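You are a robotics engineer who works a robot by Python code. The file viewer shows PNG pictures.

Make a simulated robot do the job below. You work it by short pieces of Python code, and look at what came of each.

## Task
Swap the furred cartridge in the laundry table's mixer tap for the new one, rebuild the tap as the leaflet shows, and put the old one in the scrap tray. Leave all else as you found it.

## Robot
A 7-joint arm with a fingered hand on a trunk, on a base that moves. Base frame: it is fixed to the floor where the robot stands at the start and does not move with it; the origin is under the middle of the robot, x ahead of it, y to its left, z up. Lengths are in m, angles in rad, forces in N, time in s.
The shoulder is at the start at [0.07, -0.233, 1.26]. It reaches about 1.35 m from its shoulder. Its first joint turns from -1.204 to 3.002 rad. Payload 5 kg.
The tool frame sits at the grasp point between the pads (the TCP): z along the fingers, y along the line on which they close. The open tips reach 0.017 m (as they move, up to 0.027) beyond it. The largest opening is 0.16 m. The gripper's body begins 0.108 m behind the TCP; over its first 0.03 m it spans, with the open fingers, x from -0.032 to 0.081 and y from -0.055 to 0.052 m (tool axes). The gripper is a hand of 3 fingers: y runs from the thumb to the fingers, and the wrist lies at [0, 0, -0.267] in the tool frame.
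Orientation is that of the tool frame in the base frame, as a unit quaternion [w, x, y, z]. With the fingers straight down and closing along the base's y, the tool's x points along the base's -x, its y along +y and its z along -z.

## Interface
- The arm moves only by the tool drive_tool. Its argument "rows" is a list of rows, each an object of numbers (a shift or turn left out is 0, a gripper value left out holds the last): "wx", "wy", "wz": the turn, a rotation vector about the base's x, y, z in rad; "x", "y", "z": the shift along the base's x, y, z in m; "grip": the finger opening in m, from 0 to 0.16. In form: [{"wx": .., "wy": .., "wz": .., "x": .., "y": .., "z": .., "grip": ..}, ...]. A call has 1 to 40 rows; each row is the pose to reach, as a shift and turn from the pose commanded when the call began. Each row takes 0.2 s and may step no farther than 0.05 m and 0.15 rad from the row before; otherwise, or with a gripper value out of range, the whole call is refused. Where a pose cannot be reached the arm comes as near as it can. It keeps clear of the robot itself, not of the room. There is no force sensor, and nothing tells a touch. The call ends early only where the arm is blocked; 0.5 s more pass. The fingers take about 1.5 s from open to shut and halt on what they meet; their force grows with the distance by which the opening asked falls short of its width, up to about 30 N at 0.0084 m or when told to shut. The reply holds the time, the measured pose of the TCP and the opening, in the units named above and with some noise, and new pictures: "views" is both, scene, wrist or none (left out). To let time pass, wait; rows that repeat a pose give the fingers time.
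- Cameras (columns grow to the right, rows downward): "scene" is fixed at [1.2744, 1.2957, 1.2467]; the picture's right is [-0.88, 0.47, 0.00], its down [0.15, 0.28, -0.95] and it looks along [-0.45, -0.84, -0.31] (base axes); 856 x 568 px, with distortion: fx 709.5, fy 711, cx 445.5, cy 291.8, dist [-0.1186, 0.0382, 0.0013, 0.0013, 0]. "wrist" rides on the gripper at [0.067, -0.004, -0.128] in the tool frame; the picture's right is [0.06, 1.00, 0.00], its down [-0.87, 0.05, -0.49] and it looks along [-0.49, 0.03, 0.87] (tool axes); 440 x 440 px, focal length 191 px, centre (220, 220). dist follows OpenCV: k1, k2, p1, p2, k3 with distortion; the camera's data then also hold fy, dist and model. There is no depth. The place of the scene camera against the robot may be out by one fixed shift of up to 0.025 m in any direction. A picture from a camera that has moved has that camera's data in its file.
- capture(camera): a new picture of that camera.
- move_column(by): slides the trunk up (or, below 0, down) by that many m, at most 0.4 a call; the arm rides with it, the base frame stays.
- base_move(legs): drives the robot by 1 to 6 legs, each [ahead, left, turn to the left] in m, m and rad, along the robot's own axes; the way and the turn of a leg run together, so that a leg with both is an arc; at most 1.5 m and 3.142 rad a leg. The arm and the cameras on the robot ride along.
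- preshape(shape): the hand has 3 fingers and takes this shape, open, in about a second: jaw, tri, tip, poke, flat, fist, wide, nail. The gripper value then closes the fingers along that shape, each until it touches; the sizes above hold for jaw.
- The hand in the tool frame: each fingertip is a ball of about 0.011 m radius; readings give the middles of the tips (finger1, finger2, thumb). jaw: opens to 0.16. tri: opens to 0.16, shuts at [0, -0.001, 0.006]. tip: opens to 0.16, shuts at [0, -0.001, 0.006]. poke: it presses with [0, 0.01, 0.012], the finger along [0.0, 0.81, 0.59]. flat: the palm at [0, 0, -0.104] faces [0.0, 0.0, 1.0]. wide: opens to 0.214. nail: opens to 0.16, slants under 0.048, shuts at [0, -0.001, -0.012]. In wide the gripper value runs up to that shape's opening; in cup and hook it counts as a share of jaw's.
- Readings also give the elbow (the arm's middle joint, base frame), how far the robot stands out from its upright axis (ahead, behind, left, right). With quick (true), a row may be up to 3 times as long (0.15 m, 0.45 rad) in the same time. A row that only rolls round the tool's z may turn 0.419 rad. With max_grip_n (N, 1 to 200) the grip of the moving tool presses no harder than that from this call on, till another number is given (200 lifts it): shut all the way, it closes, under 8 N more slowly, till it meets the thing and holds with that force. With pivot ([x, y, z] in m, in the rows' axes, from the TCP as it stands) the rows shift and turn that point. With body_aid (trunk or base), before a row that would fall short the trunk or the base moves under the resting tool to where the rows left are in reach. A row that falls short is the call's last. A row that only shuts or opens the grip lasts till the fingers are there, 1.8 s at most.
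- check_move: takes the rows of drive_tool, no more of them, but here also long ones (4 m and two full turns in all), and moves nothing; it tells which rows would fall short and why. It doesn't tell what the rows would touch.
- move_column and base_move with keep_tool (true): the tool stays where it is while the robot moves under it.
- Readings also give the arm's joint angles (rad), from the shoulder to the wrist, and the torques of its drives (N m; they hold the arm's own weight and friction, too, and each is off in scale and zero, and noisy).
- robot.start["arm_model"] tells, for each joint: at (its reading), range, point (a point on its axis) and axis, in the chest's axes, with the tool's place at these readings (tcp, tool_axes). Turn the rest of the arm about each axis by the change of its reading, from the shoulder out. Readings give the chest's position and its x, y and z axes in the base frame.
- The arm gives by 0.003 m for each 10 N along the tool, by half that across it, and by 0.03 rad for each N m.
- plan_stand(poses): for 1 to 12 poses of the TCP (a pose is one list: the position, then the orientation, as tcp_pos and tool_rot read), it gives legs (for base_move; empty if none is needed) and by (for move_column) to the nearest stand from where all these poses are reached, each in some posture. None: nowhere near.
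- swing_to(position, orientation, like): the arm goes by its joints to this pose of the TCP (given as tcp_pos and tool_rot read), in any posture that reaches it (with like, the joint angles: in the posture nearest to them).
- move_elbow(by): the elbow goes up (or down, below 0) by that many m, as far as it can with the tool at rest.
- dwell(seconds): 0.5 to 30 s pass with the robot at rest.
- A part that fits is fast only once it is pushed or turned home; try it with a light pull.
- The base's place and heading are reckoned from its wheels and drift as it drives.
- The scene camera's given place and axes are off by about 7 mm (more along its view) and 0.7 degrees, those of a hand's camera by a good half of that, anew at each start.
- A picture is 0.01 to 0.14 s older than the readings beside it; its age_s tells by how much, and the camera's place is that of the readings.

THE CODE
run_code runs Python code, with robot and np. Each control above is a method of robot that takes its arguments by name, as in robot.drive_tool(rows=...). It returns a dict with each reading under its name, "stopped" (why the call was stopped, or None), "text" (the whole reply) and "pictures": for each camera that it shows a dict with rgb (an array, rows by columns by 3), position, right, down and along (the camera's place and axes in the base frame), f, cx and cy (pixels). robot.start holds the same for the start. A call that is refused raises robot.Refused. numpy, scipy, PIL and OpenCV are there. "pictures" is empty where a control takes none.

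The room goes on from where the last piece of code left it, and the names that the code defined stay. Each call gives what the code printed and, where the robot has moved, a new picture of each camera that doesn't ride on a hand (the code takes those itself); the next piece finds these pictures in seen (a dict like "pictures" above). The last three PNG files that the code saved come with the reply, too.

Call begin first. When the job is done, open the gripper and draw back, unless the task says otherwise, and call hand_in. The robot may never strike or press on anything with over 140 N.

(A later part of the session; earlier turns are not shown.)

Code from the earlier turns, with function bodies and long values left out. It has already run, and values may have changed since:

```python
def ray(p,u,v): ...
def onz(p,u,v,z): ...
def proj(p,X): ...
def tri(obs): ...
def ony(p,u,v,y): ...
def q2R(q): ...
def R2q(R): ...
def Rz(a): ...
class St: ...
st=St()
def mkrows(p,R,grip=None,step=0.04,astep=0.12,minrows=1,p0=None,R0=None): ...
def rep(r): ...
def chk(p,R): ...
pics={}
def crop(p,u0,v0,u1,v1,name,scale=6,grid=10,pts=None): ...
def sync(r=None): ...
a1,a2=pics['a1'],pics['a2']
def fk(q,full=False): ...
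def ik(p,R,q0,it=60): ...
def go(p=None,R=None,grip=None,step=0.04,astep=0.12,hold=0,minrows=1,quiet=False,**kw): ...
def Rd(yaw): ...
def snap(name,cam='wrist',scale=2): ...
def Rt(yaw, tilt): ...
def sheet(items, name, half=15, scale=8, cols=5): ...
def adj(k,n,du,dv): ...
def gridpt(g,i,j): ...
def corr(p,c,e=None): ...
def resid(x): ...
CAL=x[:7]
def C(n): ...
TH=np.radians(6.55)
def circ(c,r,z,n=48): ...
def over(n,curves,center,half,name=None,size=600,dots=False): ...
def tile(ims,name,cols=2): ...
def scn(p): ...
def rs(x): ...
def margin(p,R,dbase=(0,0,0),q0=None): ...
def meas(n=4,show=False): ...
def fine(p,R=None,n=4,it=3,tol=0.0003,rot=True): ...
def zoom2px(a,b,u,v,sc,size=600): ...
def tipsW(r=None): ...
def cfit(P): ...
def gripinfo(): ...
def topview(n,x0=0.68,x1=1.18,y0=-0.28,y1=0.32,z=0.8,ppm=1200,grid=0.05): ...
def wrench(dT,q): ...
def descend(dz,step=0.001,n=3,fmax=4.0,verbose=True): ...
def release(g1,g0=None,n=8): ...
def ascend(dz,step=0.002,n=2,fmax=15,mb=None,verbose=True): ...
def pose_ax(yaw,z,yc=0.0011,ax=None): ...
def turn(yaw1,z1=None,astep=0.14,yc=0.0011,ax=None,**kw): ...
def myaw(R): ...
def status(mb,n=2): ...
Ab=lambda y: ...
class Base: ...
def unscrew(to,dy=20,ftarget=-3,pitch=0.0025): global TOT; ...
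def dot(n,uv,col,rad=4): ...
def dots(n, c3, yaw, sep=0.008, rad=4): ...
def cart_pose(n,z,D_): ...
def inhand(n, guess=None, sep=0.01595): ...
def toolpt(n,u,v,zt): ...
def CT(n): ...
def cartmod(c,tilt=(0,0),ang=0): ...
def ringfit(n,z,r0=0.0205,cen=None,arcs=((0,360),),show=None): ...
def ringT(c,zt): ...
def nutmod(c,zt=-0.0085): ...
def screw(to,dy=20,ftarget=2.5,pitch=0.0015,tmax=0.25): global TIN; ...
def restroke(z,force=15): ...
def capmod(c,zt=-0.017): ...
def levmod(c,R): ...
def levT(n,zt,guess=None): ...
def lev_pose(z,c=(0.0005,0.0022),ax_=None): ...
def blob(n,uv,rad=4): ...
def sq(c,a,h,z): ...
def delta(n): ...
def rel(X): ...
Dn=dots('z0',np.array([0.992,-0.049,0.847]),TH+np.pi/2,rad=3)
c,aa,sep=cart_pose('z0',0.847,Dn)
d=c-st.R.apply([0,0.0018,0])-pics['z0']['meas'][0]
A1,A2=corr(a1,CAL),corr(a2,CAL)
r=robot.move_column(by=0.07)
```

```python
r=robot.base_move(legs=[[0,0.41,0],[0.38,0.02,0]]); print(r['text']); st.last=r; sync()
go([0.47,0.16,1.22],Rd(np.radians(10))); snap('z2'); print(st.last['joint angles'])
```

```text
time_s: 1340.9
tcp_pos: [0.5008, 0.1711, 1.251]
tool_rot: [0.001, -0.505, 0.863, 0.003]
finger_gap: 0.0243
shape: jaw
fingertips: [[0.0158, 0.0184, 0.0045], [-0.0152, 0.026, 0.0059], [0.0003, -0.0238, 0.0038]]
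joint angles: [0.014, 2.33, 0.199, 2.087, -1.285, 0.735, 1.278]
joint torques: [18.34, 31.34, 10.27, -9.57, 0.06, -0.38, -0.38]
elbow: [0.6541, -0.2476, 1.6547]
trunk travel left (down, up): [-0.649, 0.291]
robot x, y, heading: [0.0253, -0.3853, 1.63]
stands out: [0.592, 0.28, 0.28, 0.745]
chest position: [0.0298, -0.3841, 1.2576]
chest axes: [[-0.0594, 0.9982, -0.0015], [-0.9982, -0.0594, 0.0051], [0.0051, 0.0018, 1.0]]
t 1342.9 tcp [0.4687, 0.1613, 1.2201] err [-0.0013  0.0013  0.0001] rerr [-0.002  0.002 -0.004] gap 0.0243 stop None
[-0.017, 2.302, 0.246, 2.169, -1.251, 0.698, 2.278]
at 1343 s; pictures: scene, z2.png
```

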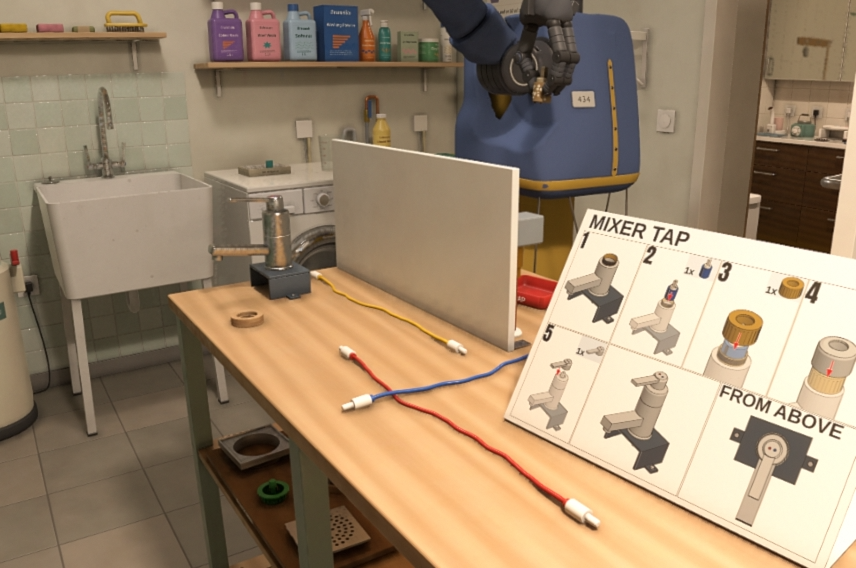

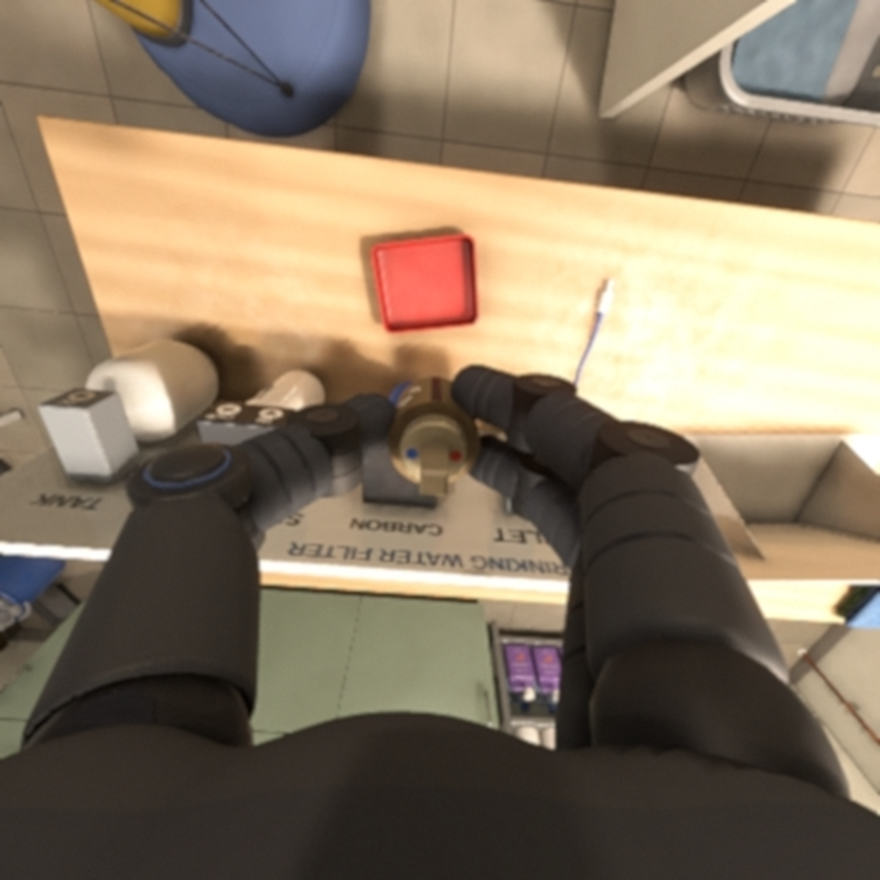

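```python
TR=np.array([onz(C('z2'),u/2,v/2,0.825) for u,v in [(372,246),(474,235),(477,322),(387,331)]]); print(TR.round(3)); tc=TR.mean(0); print(tc)
tp=np.array([tc[0]-0.008,tc[1]-0.002,0])
chk(tp+[0,0,0.83],Rd(np.radians(10)))
go(tp+[0,0,1.2]); go(tp+[0,0,1.0],step=0.03,hold=1); snap('z3'); print(st.last['elbow'],st.last['joint angles'])
over('z3',[],(210,140),70,'o')
```

```text
[[0.442 0.075 0.825]
 [0.402 0.194 0.825]
 [0.501 0.226 0.825]
 [0.54  0.109 0.825]]
[0.47146987 0.15123483 0.825     ]
every row is in reach
fingertips at the last pose, as now bent (base frame): [[0.445, 0.167, 0.824], [0.474, 0.179, 0.823], [0.467, 0.128, 0.824]]
t 1344.2 tcp [0.4628, 0.1503, 1.1988] err [-0.0007  0.0011 -0.0012] rerr [-0.002  0.004 -0.002] gap 0.0243 stop None
t 1346.2 tcp [0.4641, 0.1506, 1.0] err [0.0006 0.0014 0.    ] rerr [ 0.     0.    -0.002] gap 0.0243 stop None
[0.7124, -0.1522, 1.5437] [-0.295, 2.142, 0.182, 2.321, -1.077, 0.281, 2.419]
at 1346 s; pictures: scene, z3.png, o.png
```

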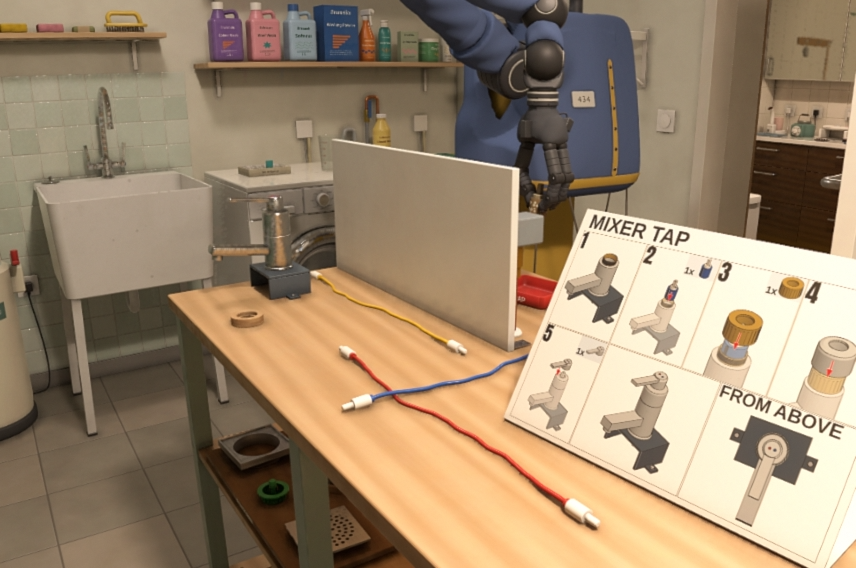

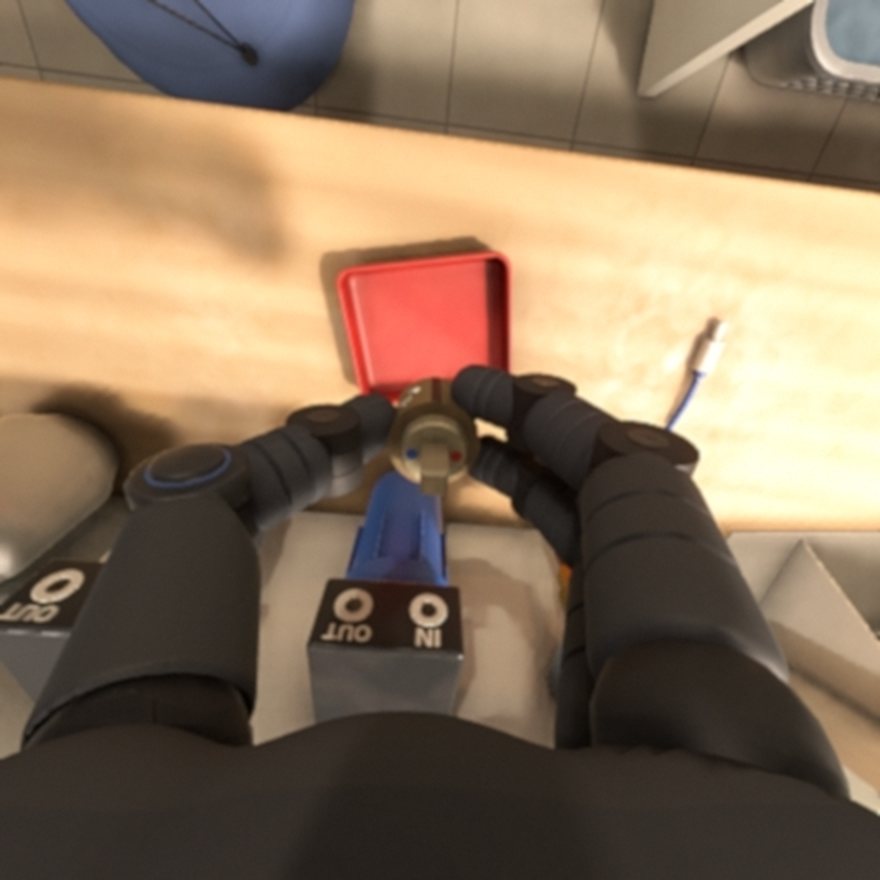

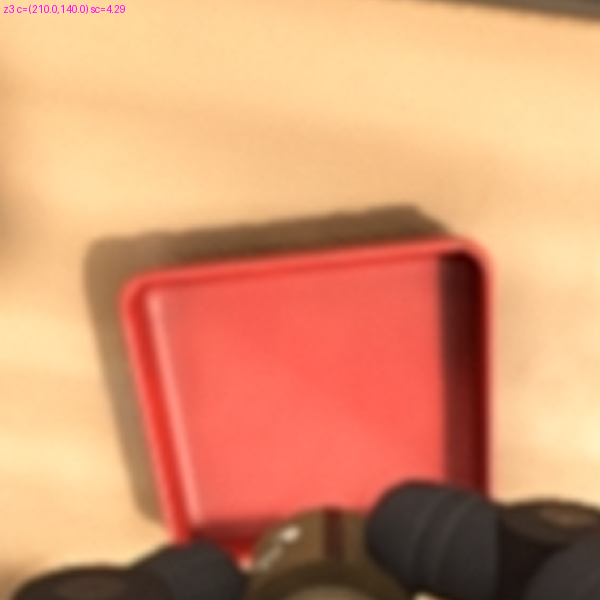

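```python
print(tri([(C('z2'),372/2,246/2),(C('z3'),337/2,271/2)]),tri([(C('z2'),474/2,235/2),(C('z3'),510/2,251/2)]))
go([tc[0]-0.005,tc[1]-0.003,0.90],Rd(np.radians(18)),step=0.025); go([st.p[0],st.p[1],0.848],step=0.012,hold=1)
print(descend(0.022,fmax=2.5,n=2)); snap('z4')
```

```text
(array([0.44078814, 0.07606001, 0.83499884]), [np.float64(0.0006670453644447033), np.float64(0.0006670453644446532)]) (array([0.40141328, 0.1954054 , 0.8143842 ]), [np.float64(0.0009189914144218271), np.float64(0.0009189914144217364)])
t 1348.3 tcp [0.4663, 0.1499, 0.8985] err [-0.0002  0.0017 -0.0015] rerr [-0.002 -0.002 -0.007] gap 0.0242 stop None
t 1349.8 tcp [0.466, 0.1504, 0.8459] err [-0.0005  0.0022 -0.0021] rerr [-0.002 -0.002 -0.007] gap 0.0238 stop None
zc 0.8460 zm 0.8452 dxy [0.0003 0.001 ] F [-0.   0.1  0.2] T7 -0.03 gap 0.0238
zc 0.8450 zm 0.8441 dxy [0.0002 0.0017] F [0.1 0.2 0.5] T7 -0.05 gap 0.0238
zc 0.8440 zm 0.8438 dxy [0.     0.0016] F [-0.1  0.3  0.5] T7 -0.01 gap 0.0238
zc 0.8430 zm 0.8414 dxy [-0.0003  0.0017] F [-0.   0.   1.4] T7 0.01 gap 0.0238
zc 0.8420 zm 0.8416 dxy [0.0012 0.0023] F [-0.   0.4 -0.1] T7 -0.04 gap 0.0238
zc 0.8410 zm 0.8392 dxy [-0.0004  0.002 ] F [0.1 0.  0.8] T7 -0.05 gap 0.0238
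zc 0.8400 zm 0.8396 dxy [0.001  0.0024] F [0.2 0.4 0.9] T7 0.02 gap 0.0238
zc 0.8390 zm 0.8372 dxy [0.     0.0018] F [0.1 0.4 0.2] T7 -0.01 gap 0.0238
zc 0.8380 zm 0.8363 dxy [0.0011 0.002 ] F [-0.   0.1  1. ] T7 0.02 gap 0.0238
zc 0.8370 zm 0.8358 dxy [0.0007 0.0025] F [0.3 0.1 0.4] T7 -0.01 gap 0.0238
zc 0.8360 zm 0.8368 dxy [0.0002 0.0028] F [-0.8 -0.6  4.2] T7 -0.03 gap 0.0243
True
at 1369 s; pictures: scene, z4.png
```

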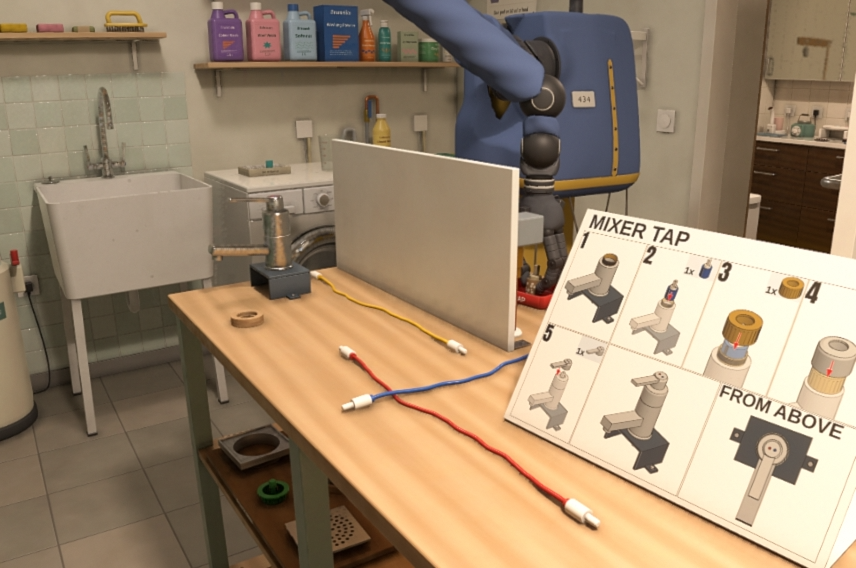

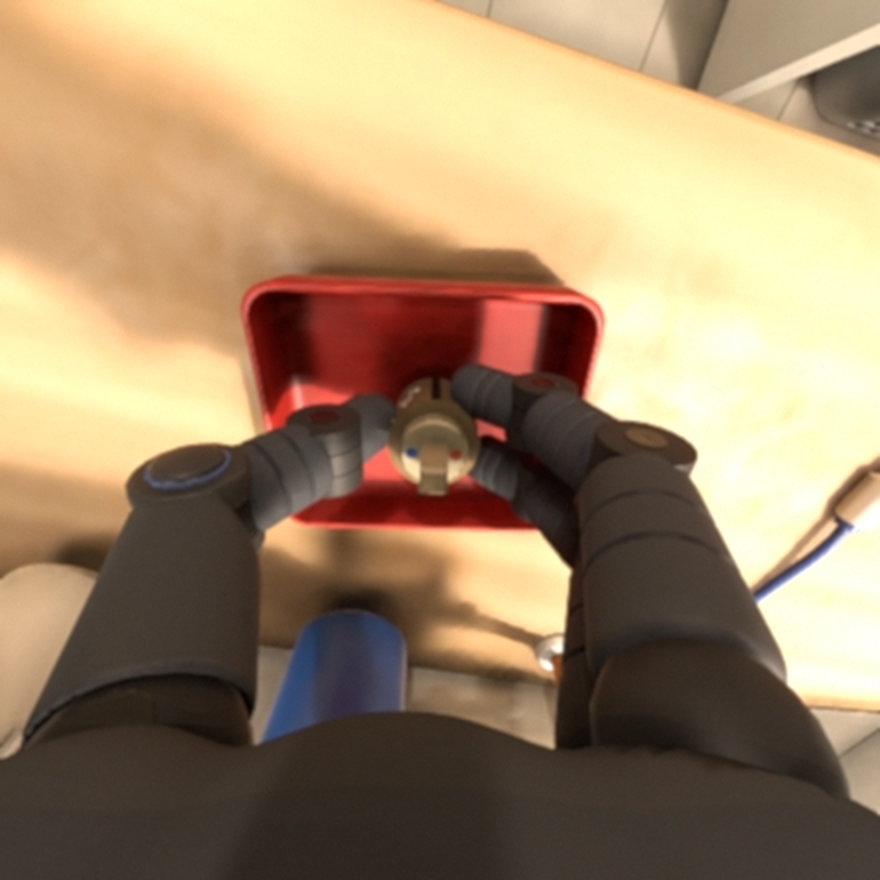

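```python
go(st.p+[0,0,0.0008],max_grip_n=5,hold=1,quiet=True)
release(0.048); go(st.p+[0,0,0.07],step=0.012); go([0.45,0.14,1.05],step=0.03,hold=1); snap('z5')
go([0.44,0.12,1.22]); go(grip=0.16,max_grip_n=200,hold=1); robot.dwell(seconds=3); snap('zs','scene',0)
tile([over('S0',[],(330,290),170,size=700),over('zs',[],(330,290),170,size=700),over('S0',[],(535,290),35,size=700),over('zs',[],(535,290),35,size=700)],'o')
```

```text
released 0.0464 None
t 1373.5 tcp [0.4672, 0.1498, 0.9062] err [ 0.0007  0.0016 -0.0006] rerr [ 0.    -0.002 -0.007] gap 0.0467 stop None
t 1375.3 tcp [0.451, 0.1429, 1.049] err [ 0.001   0.0029 -0.001 ] rerr [-0.002 -0.002 -0.007] gap 0.0468 stop None
t 1377.3 tcp [0.4384, 0.1204, 1.2175] err [-0.0016  0.0004 -0.0025] rerr [-0.002  0.002  0.001] gap 0.0468 stop None
t 1379.5 tcp [0.4387, 0.1214, 1.2188] err [-0.0013  0.0014 -0.0012] rerr [-0.002  0.002  0.001] gap 0.1587 stop None
at 1383 s; pictures: scene, z5.png, o.png
```

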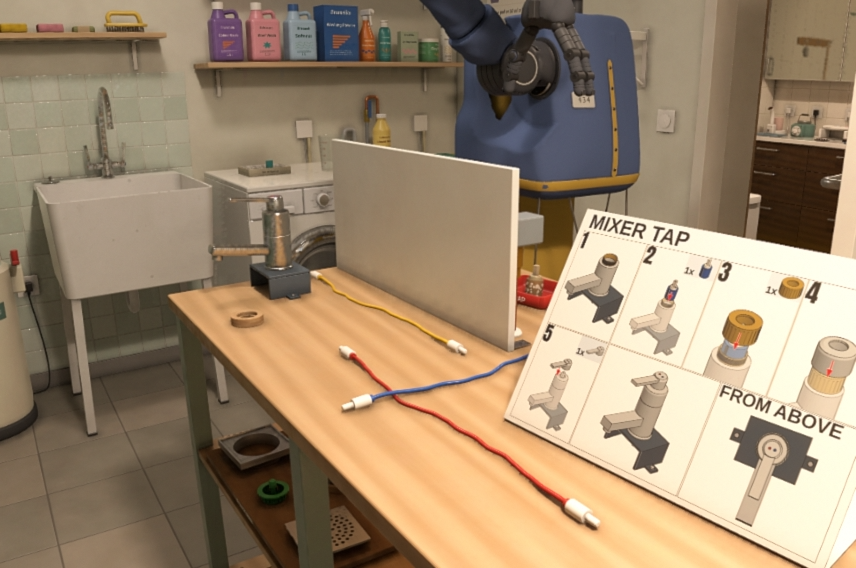

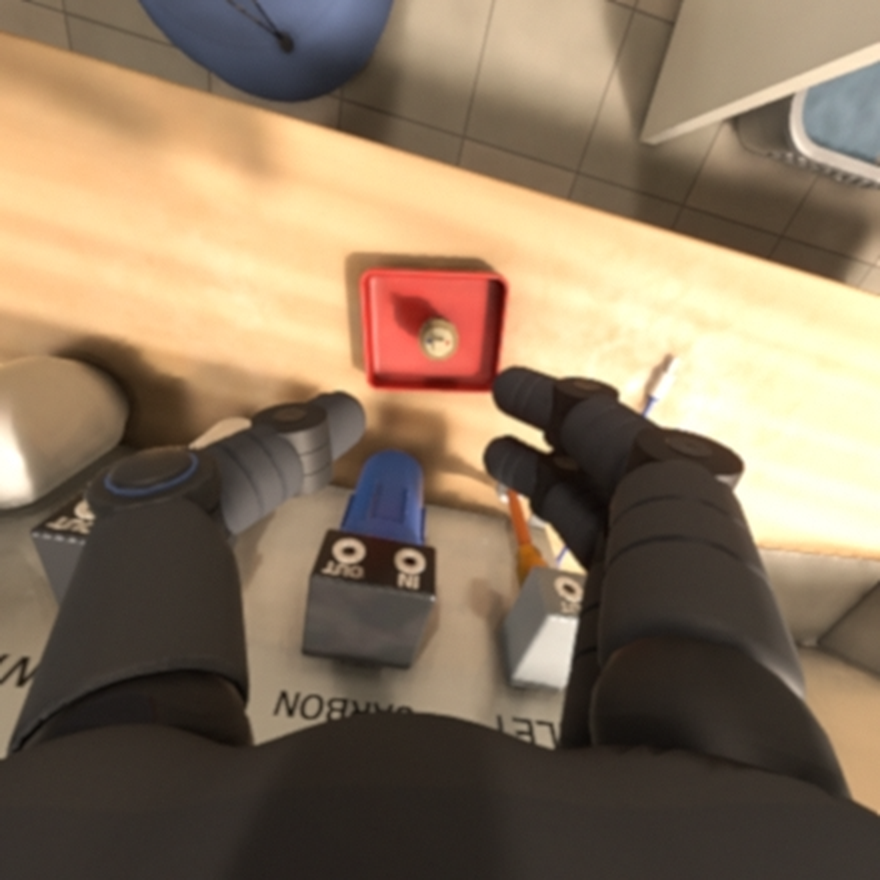

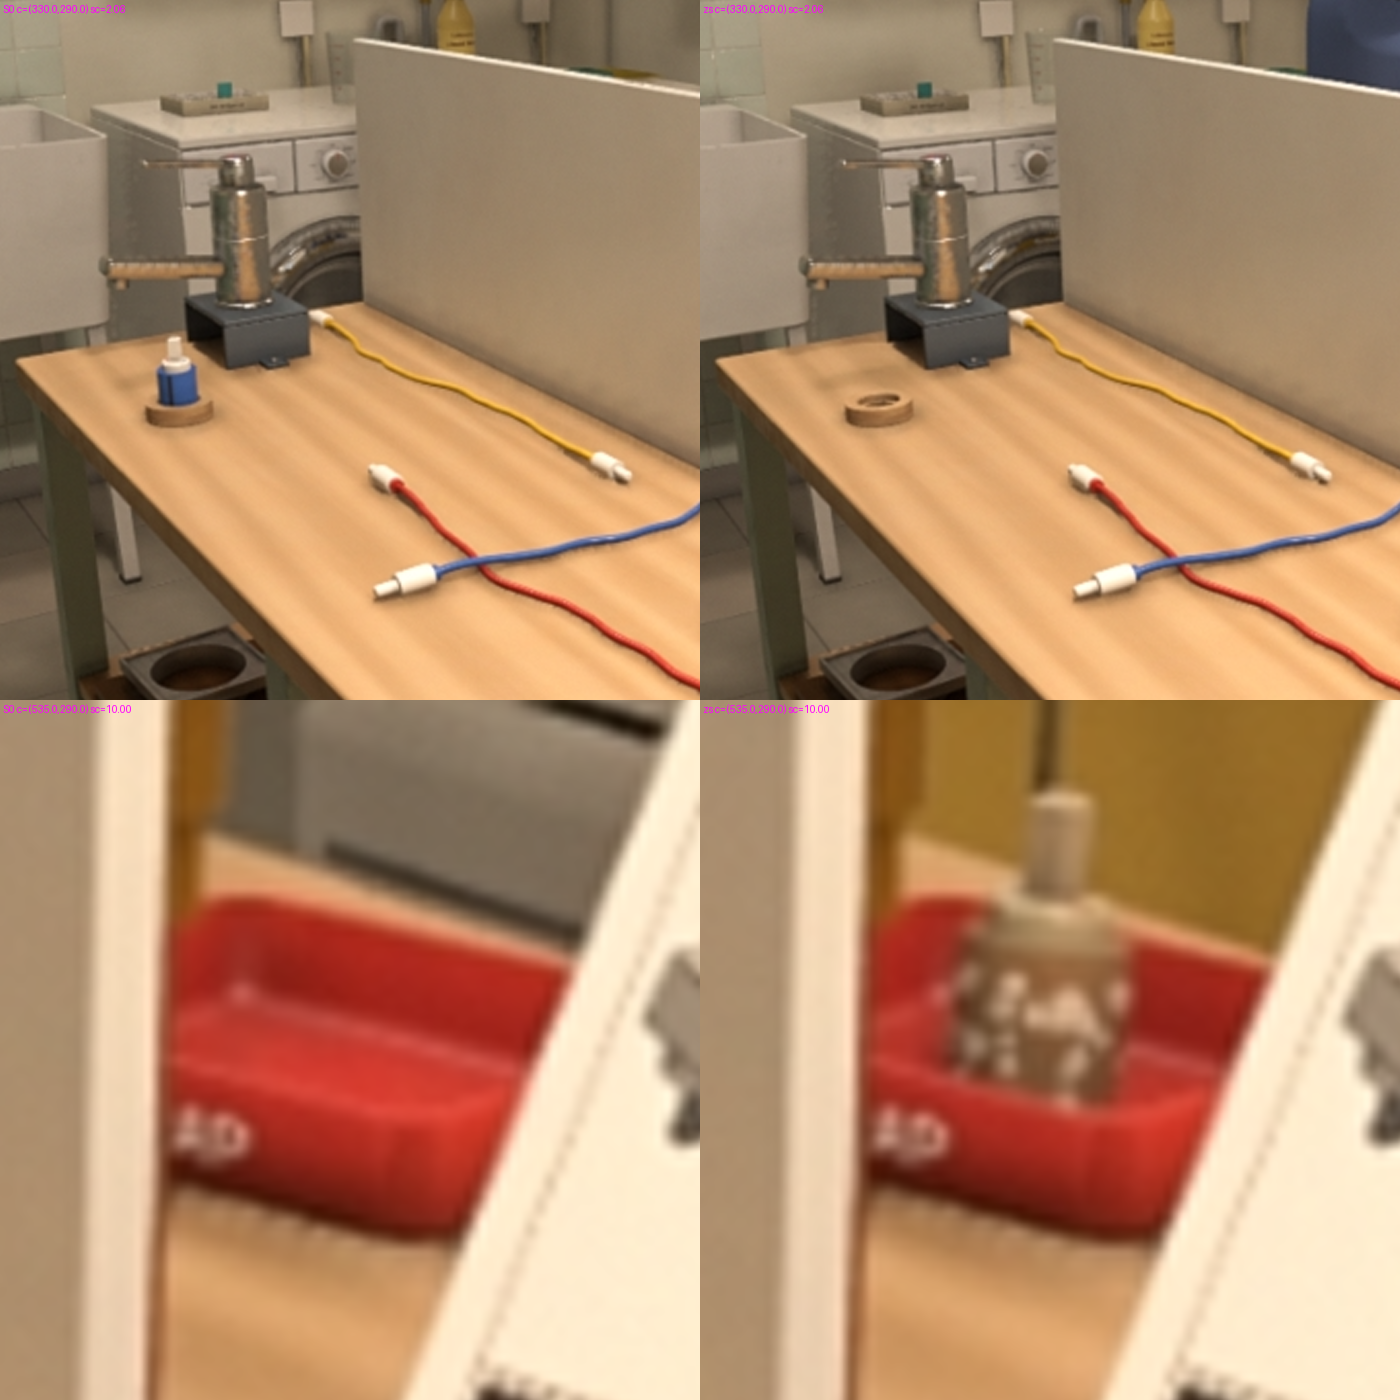

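Request:
hand_in()

```text
Handed in.
```

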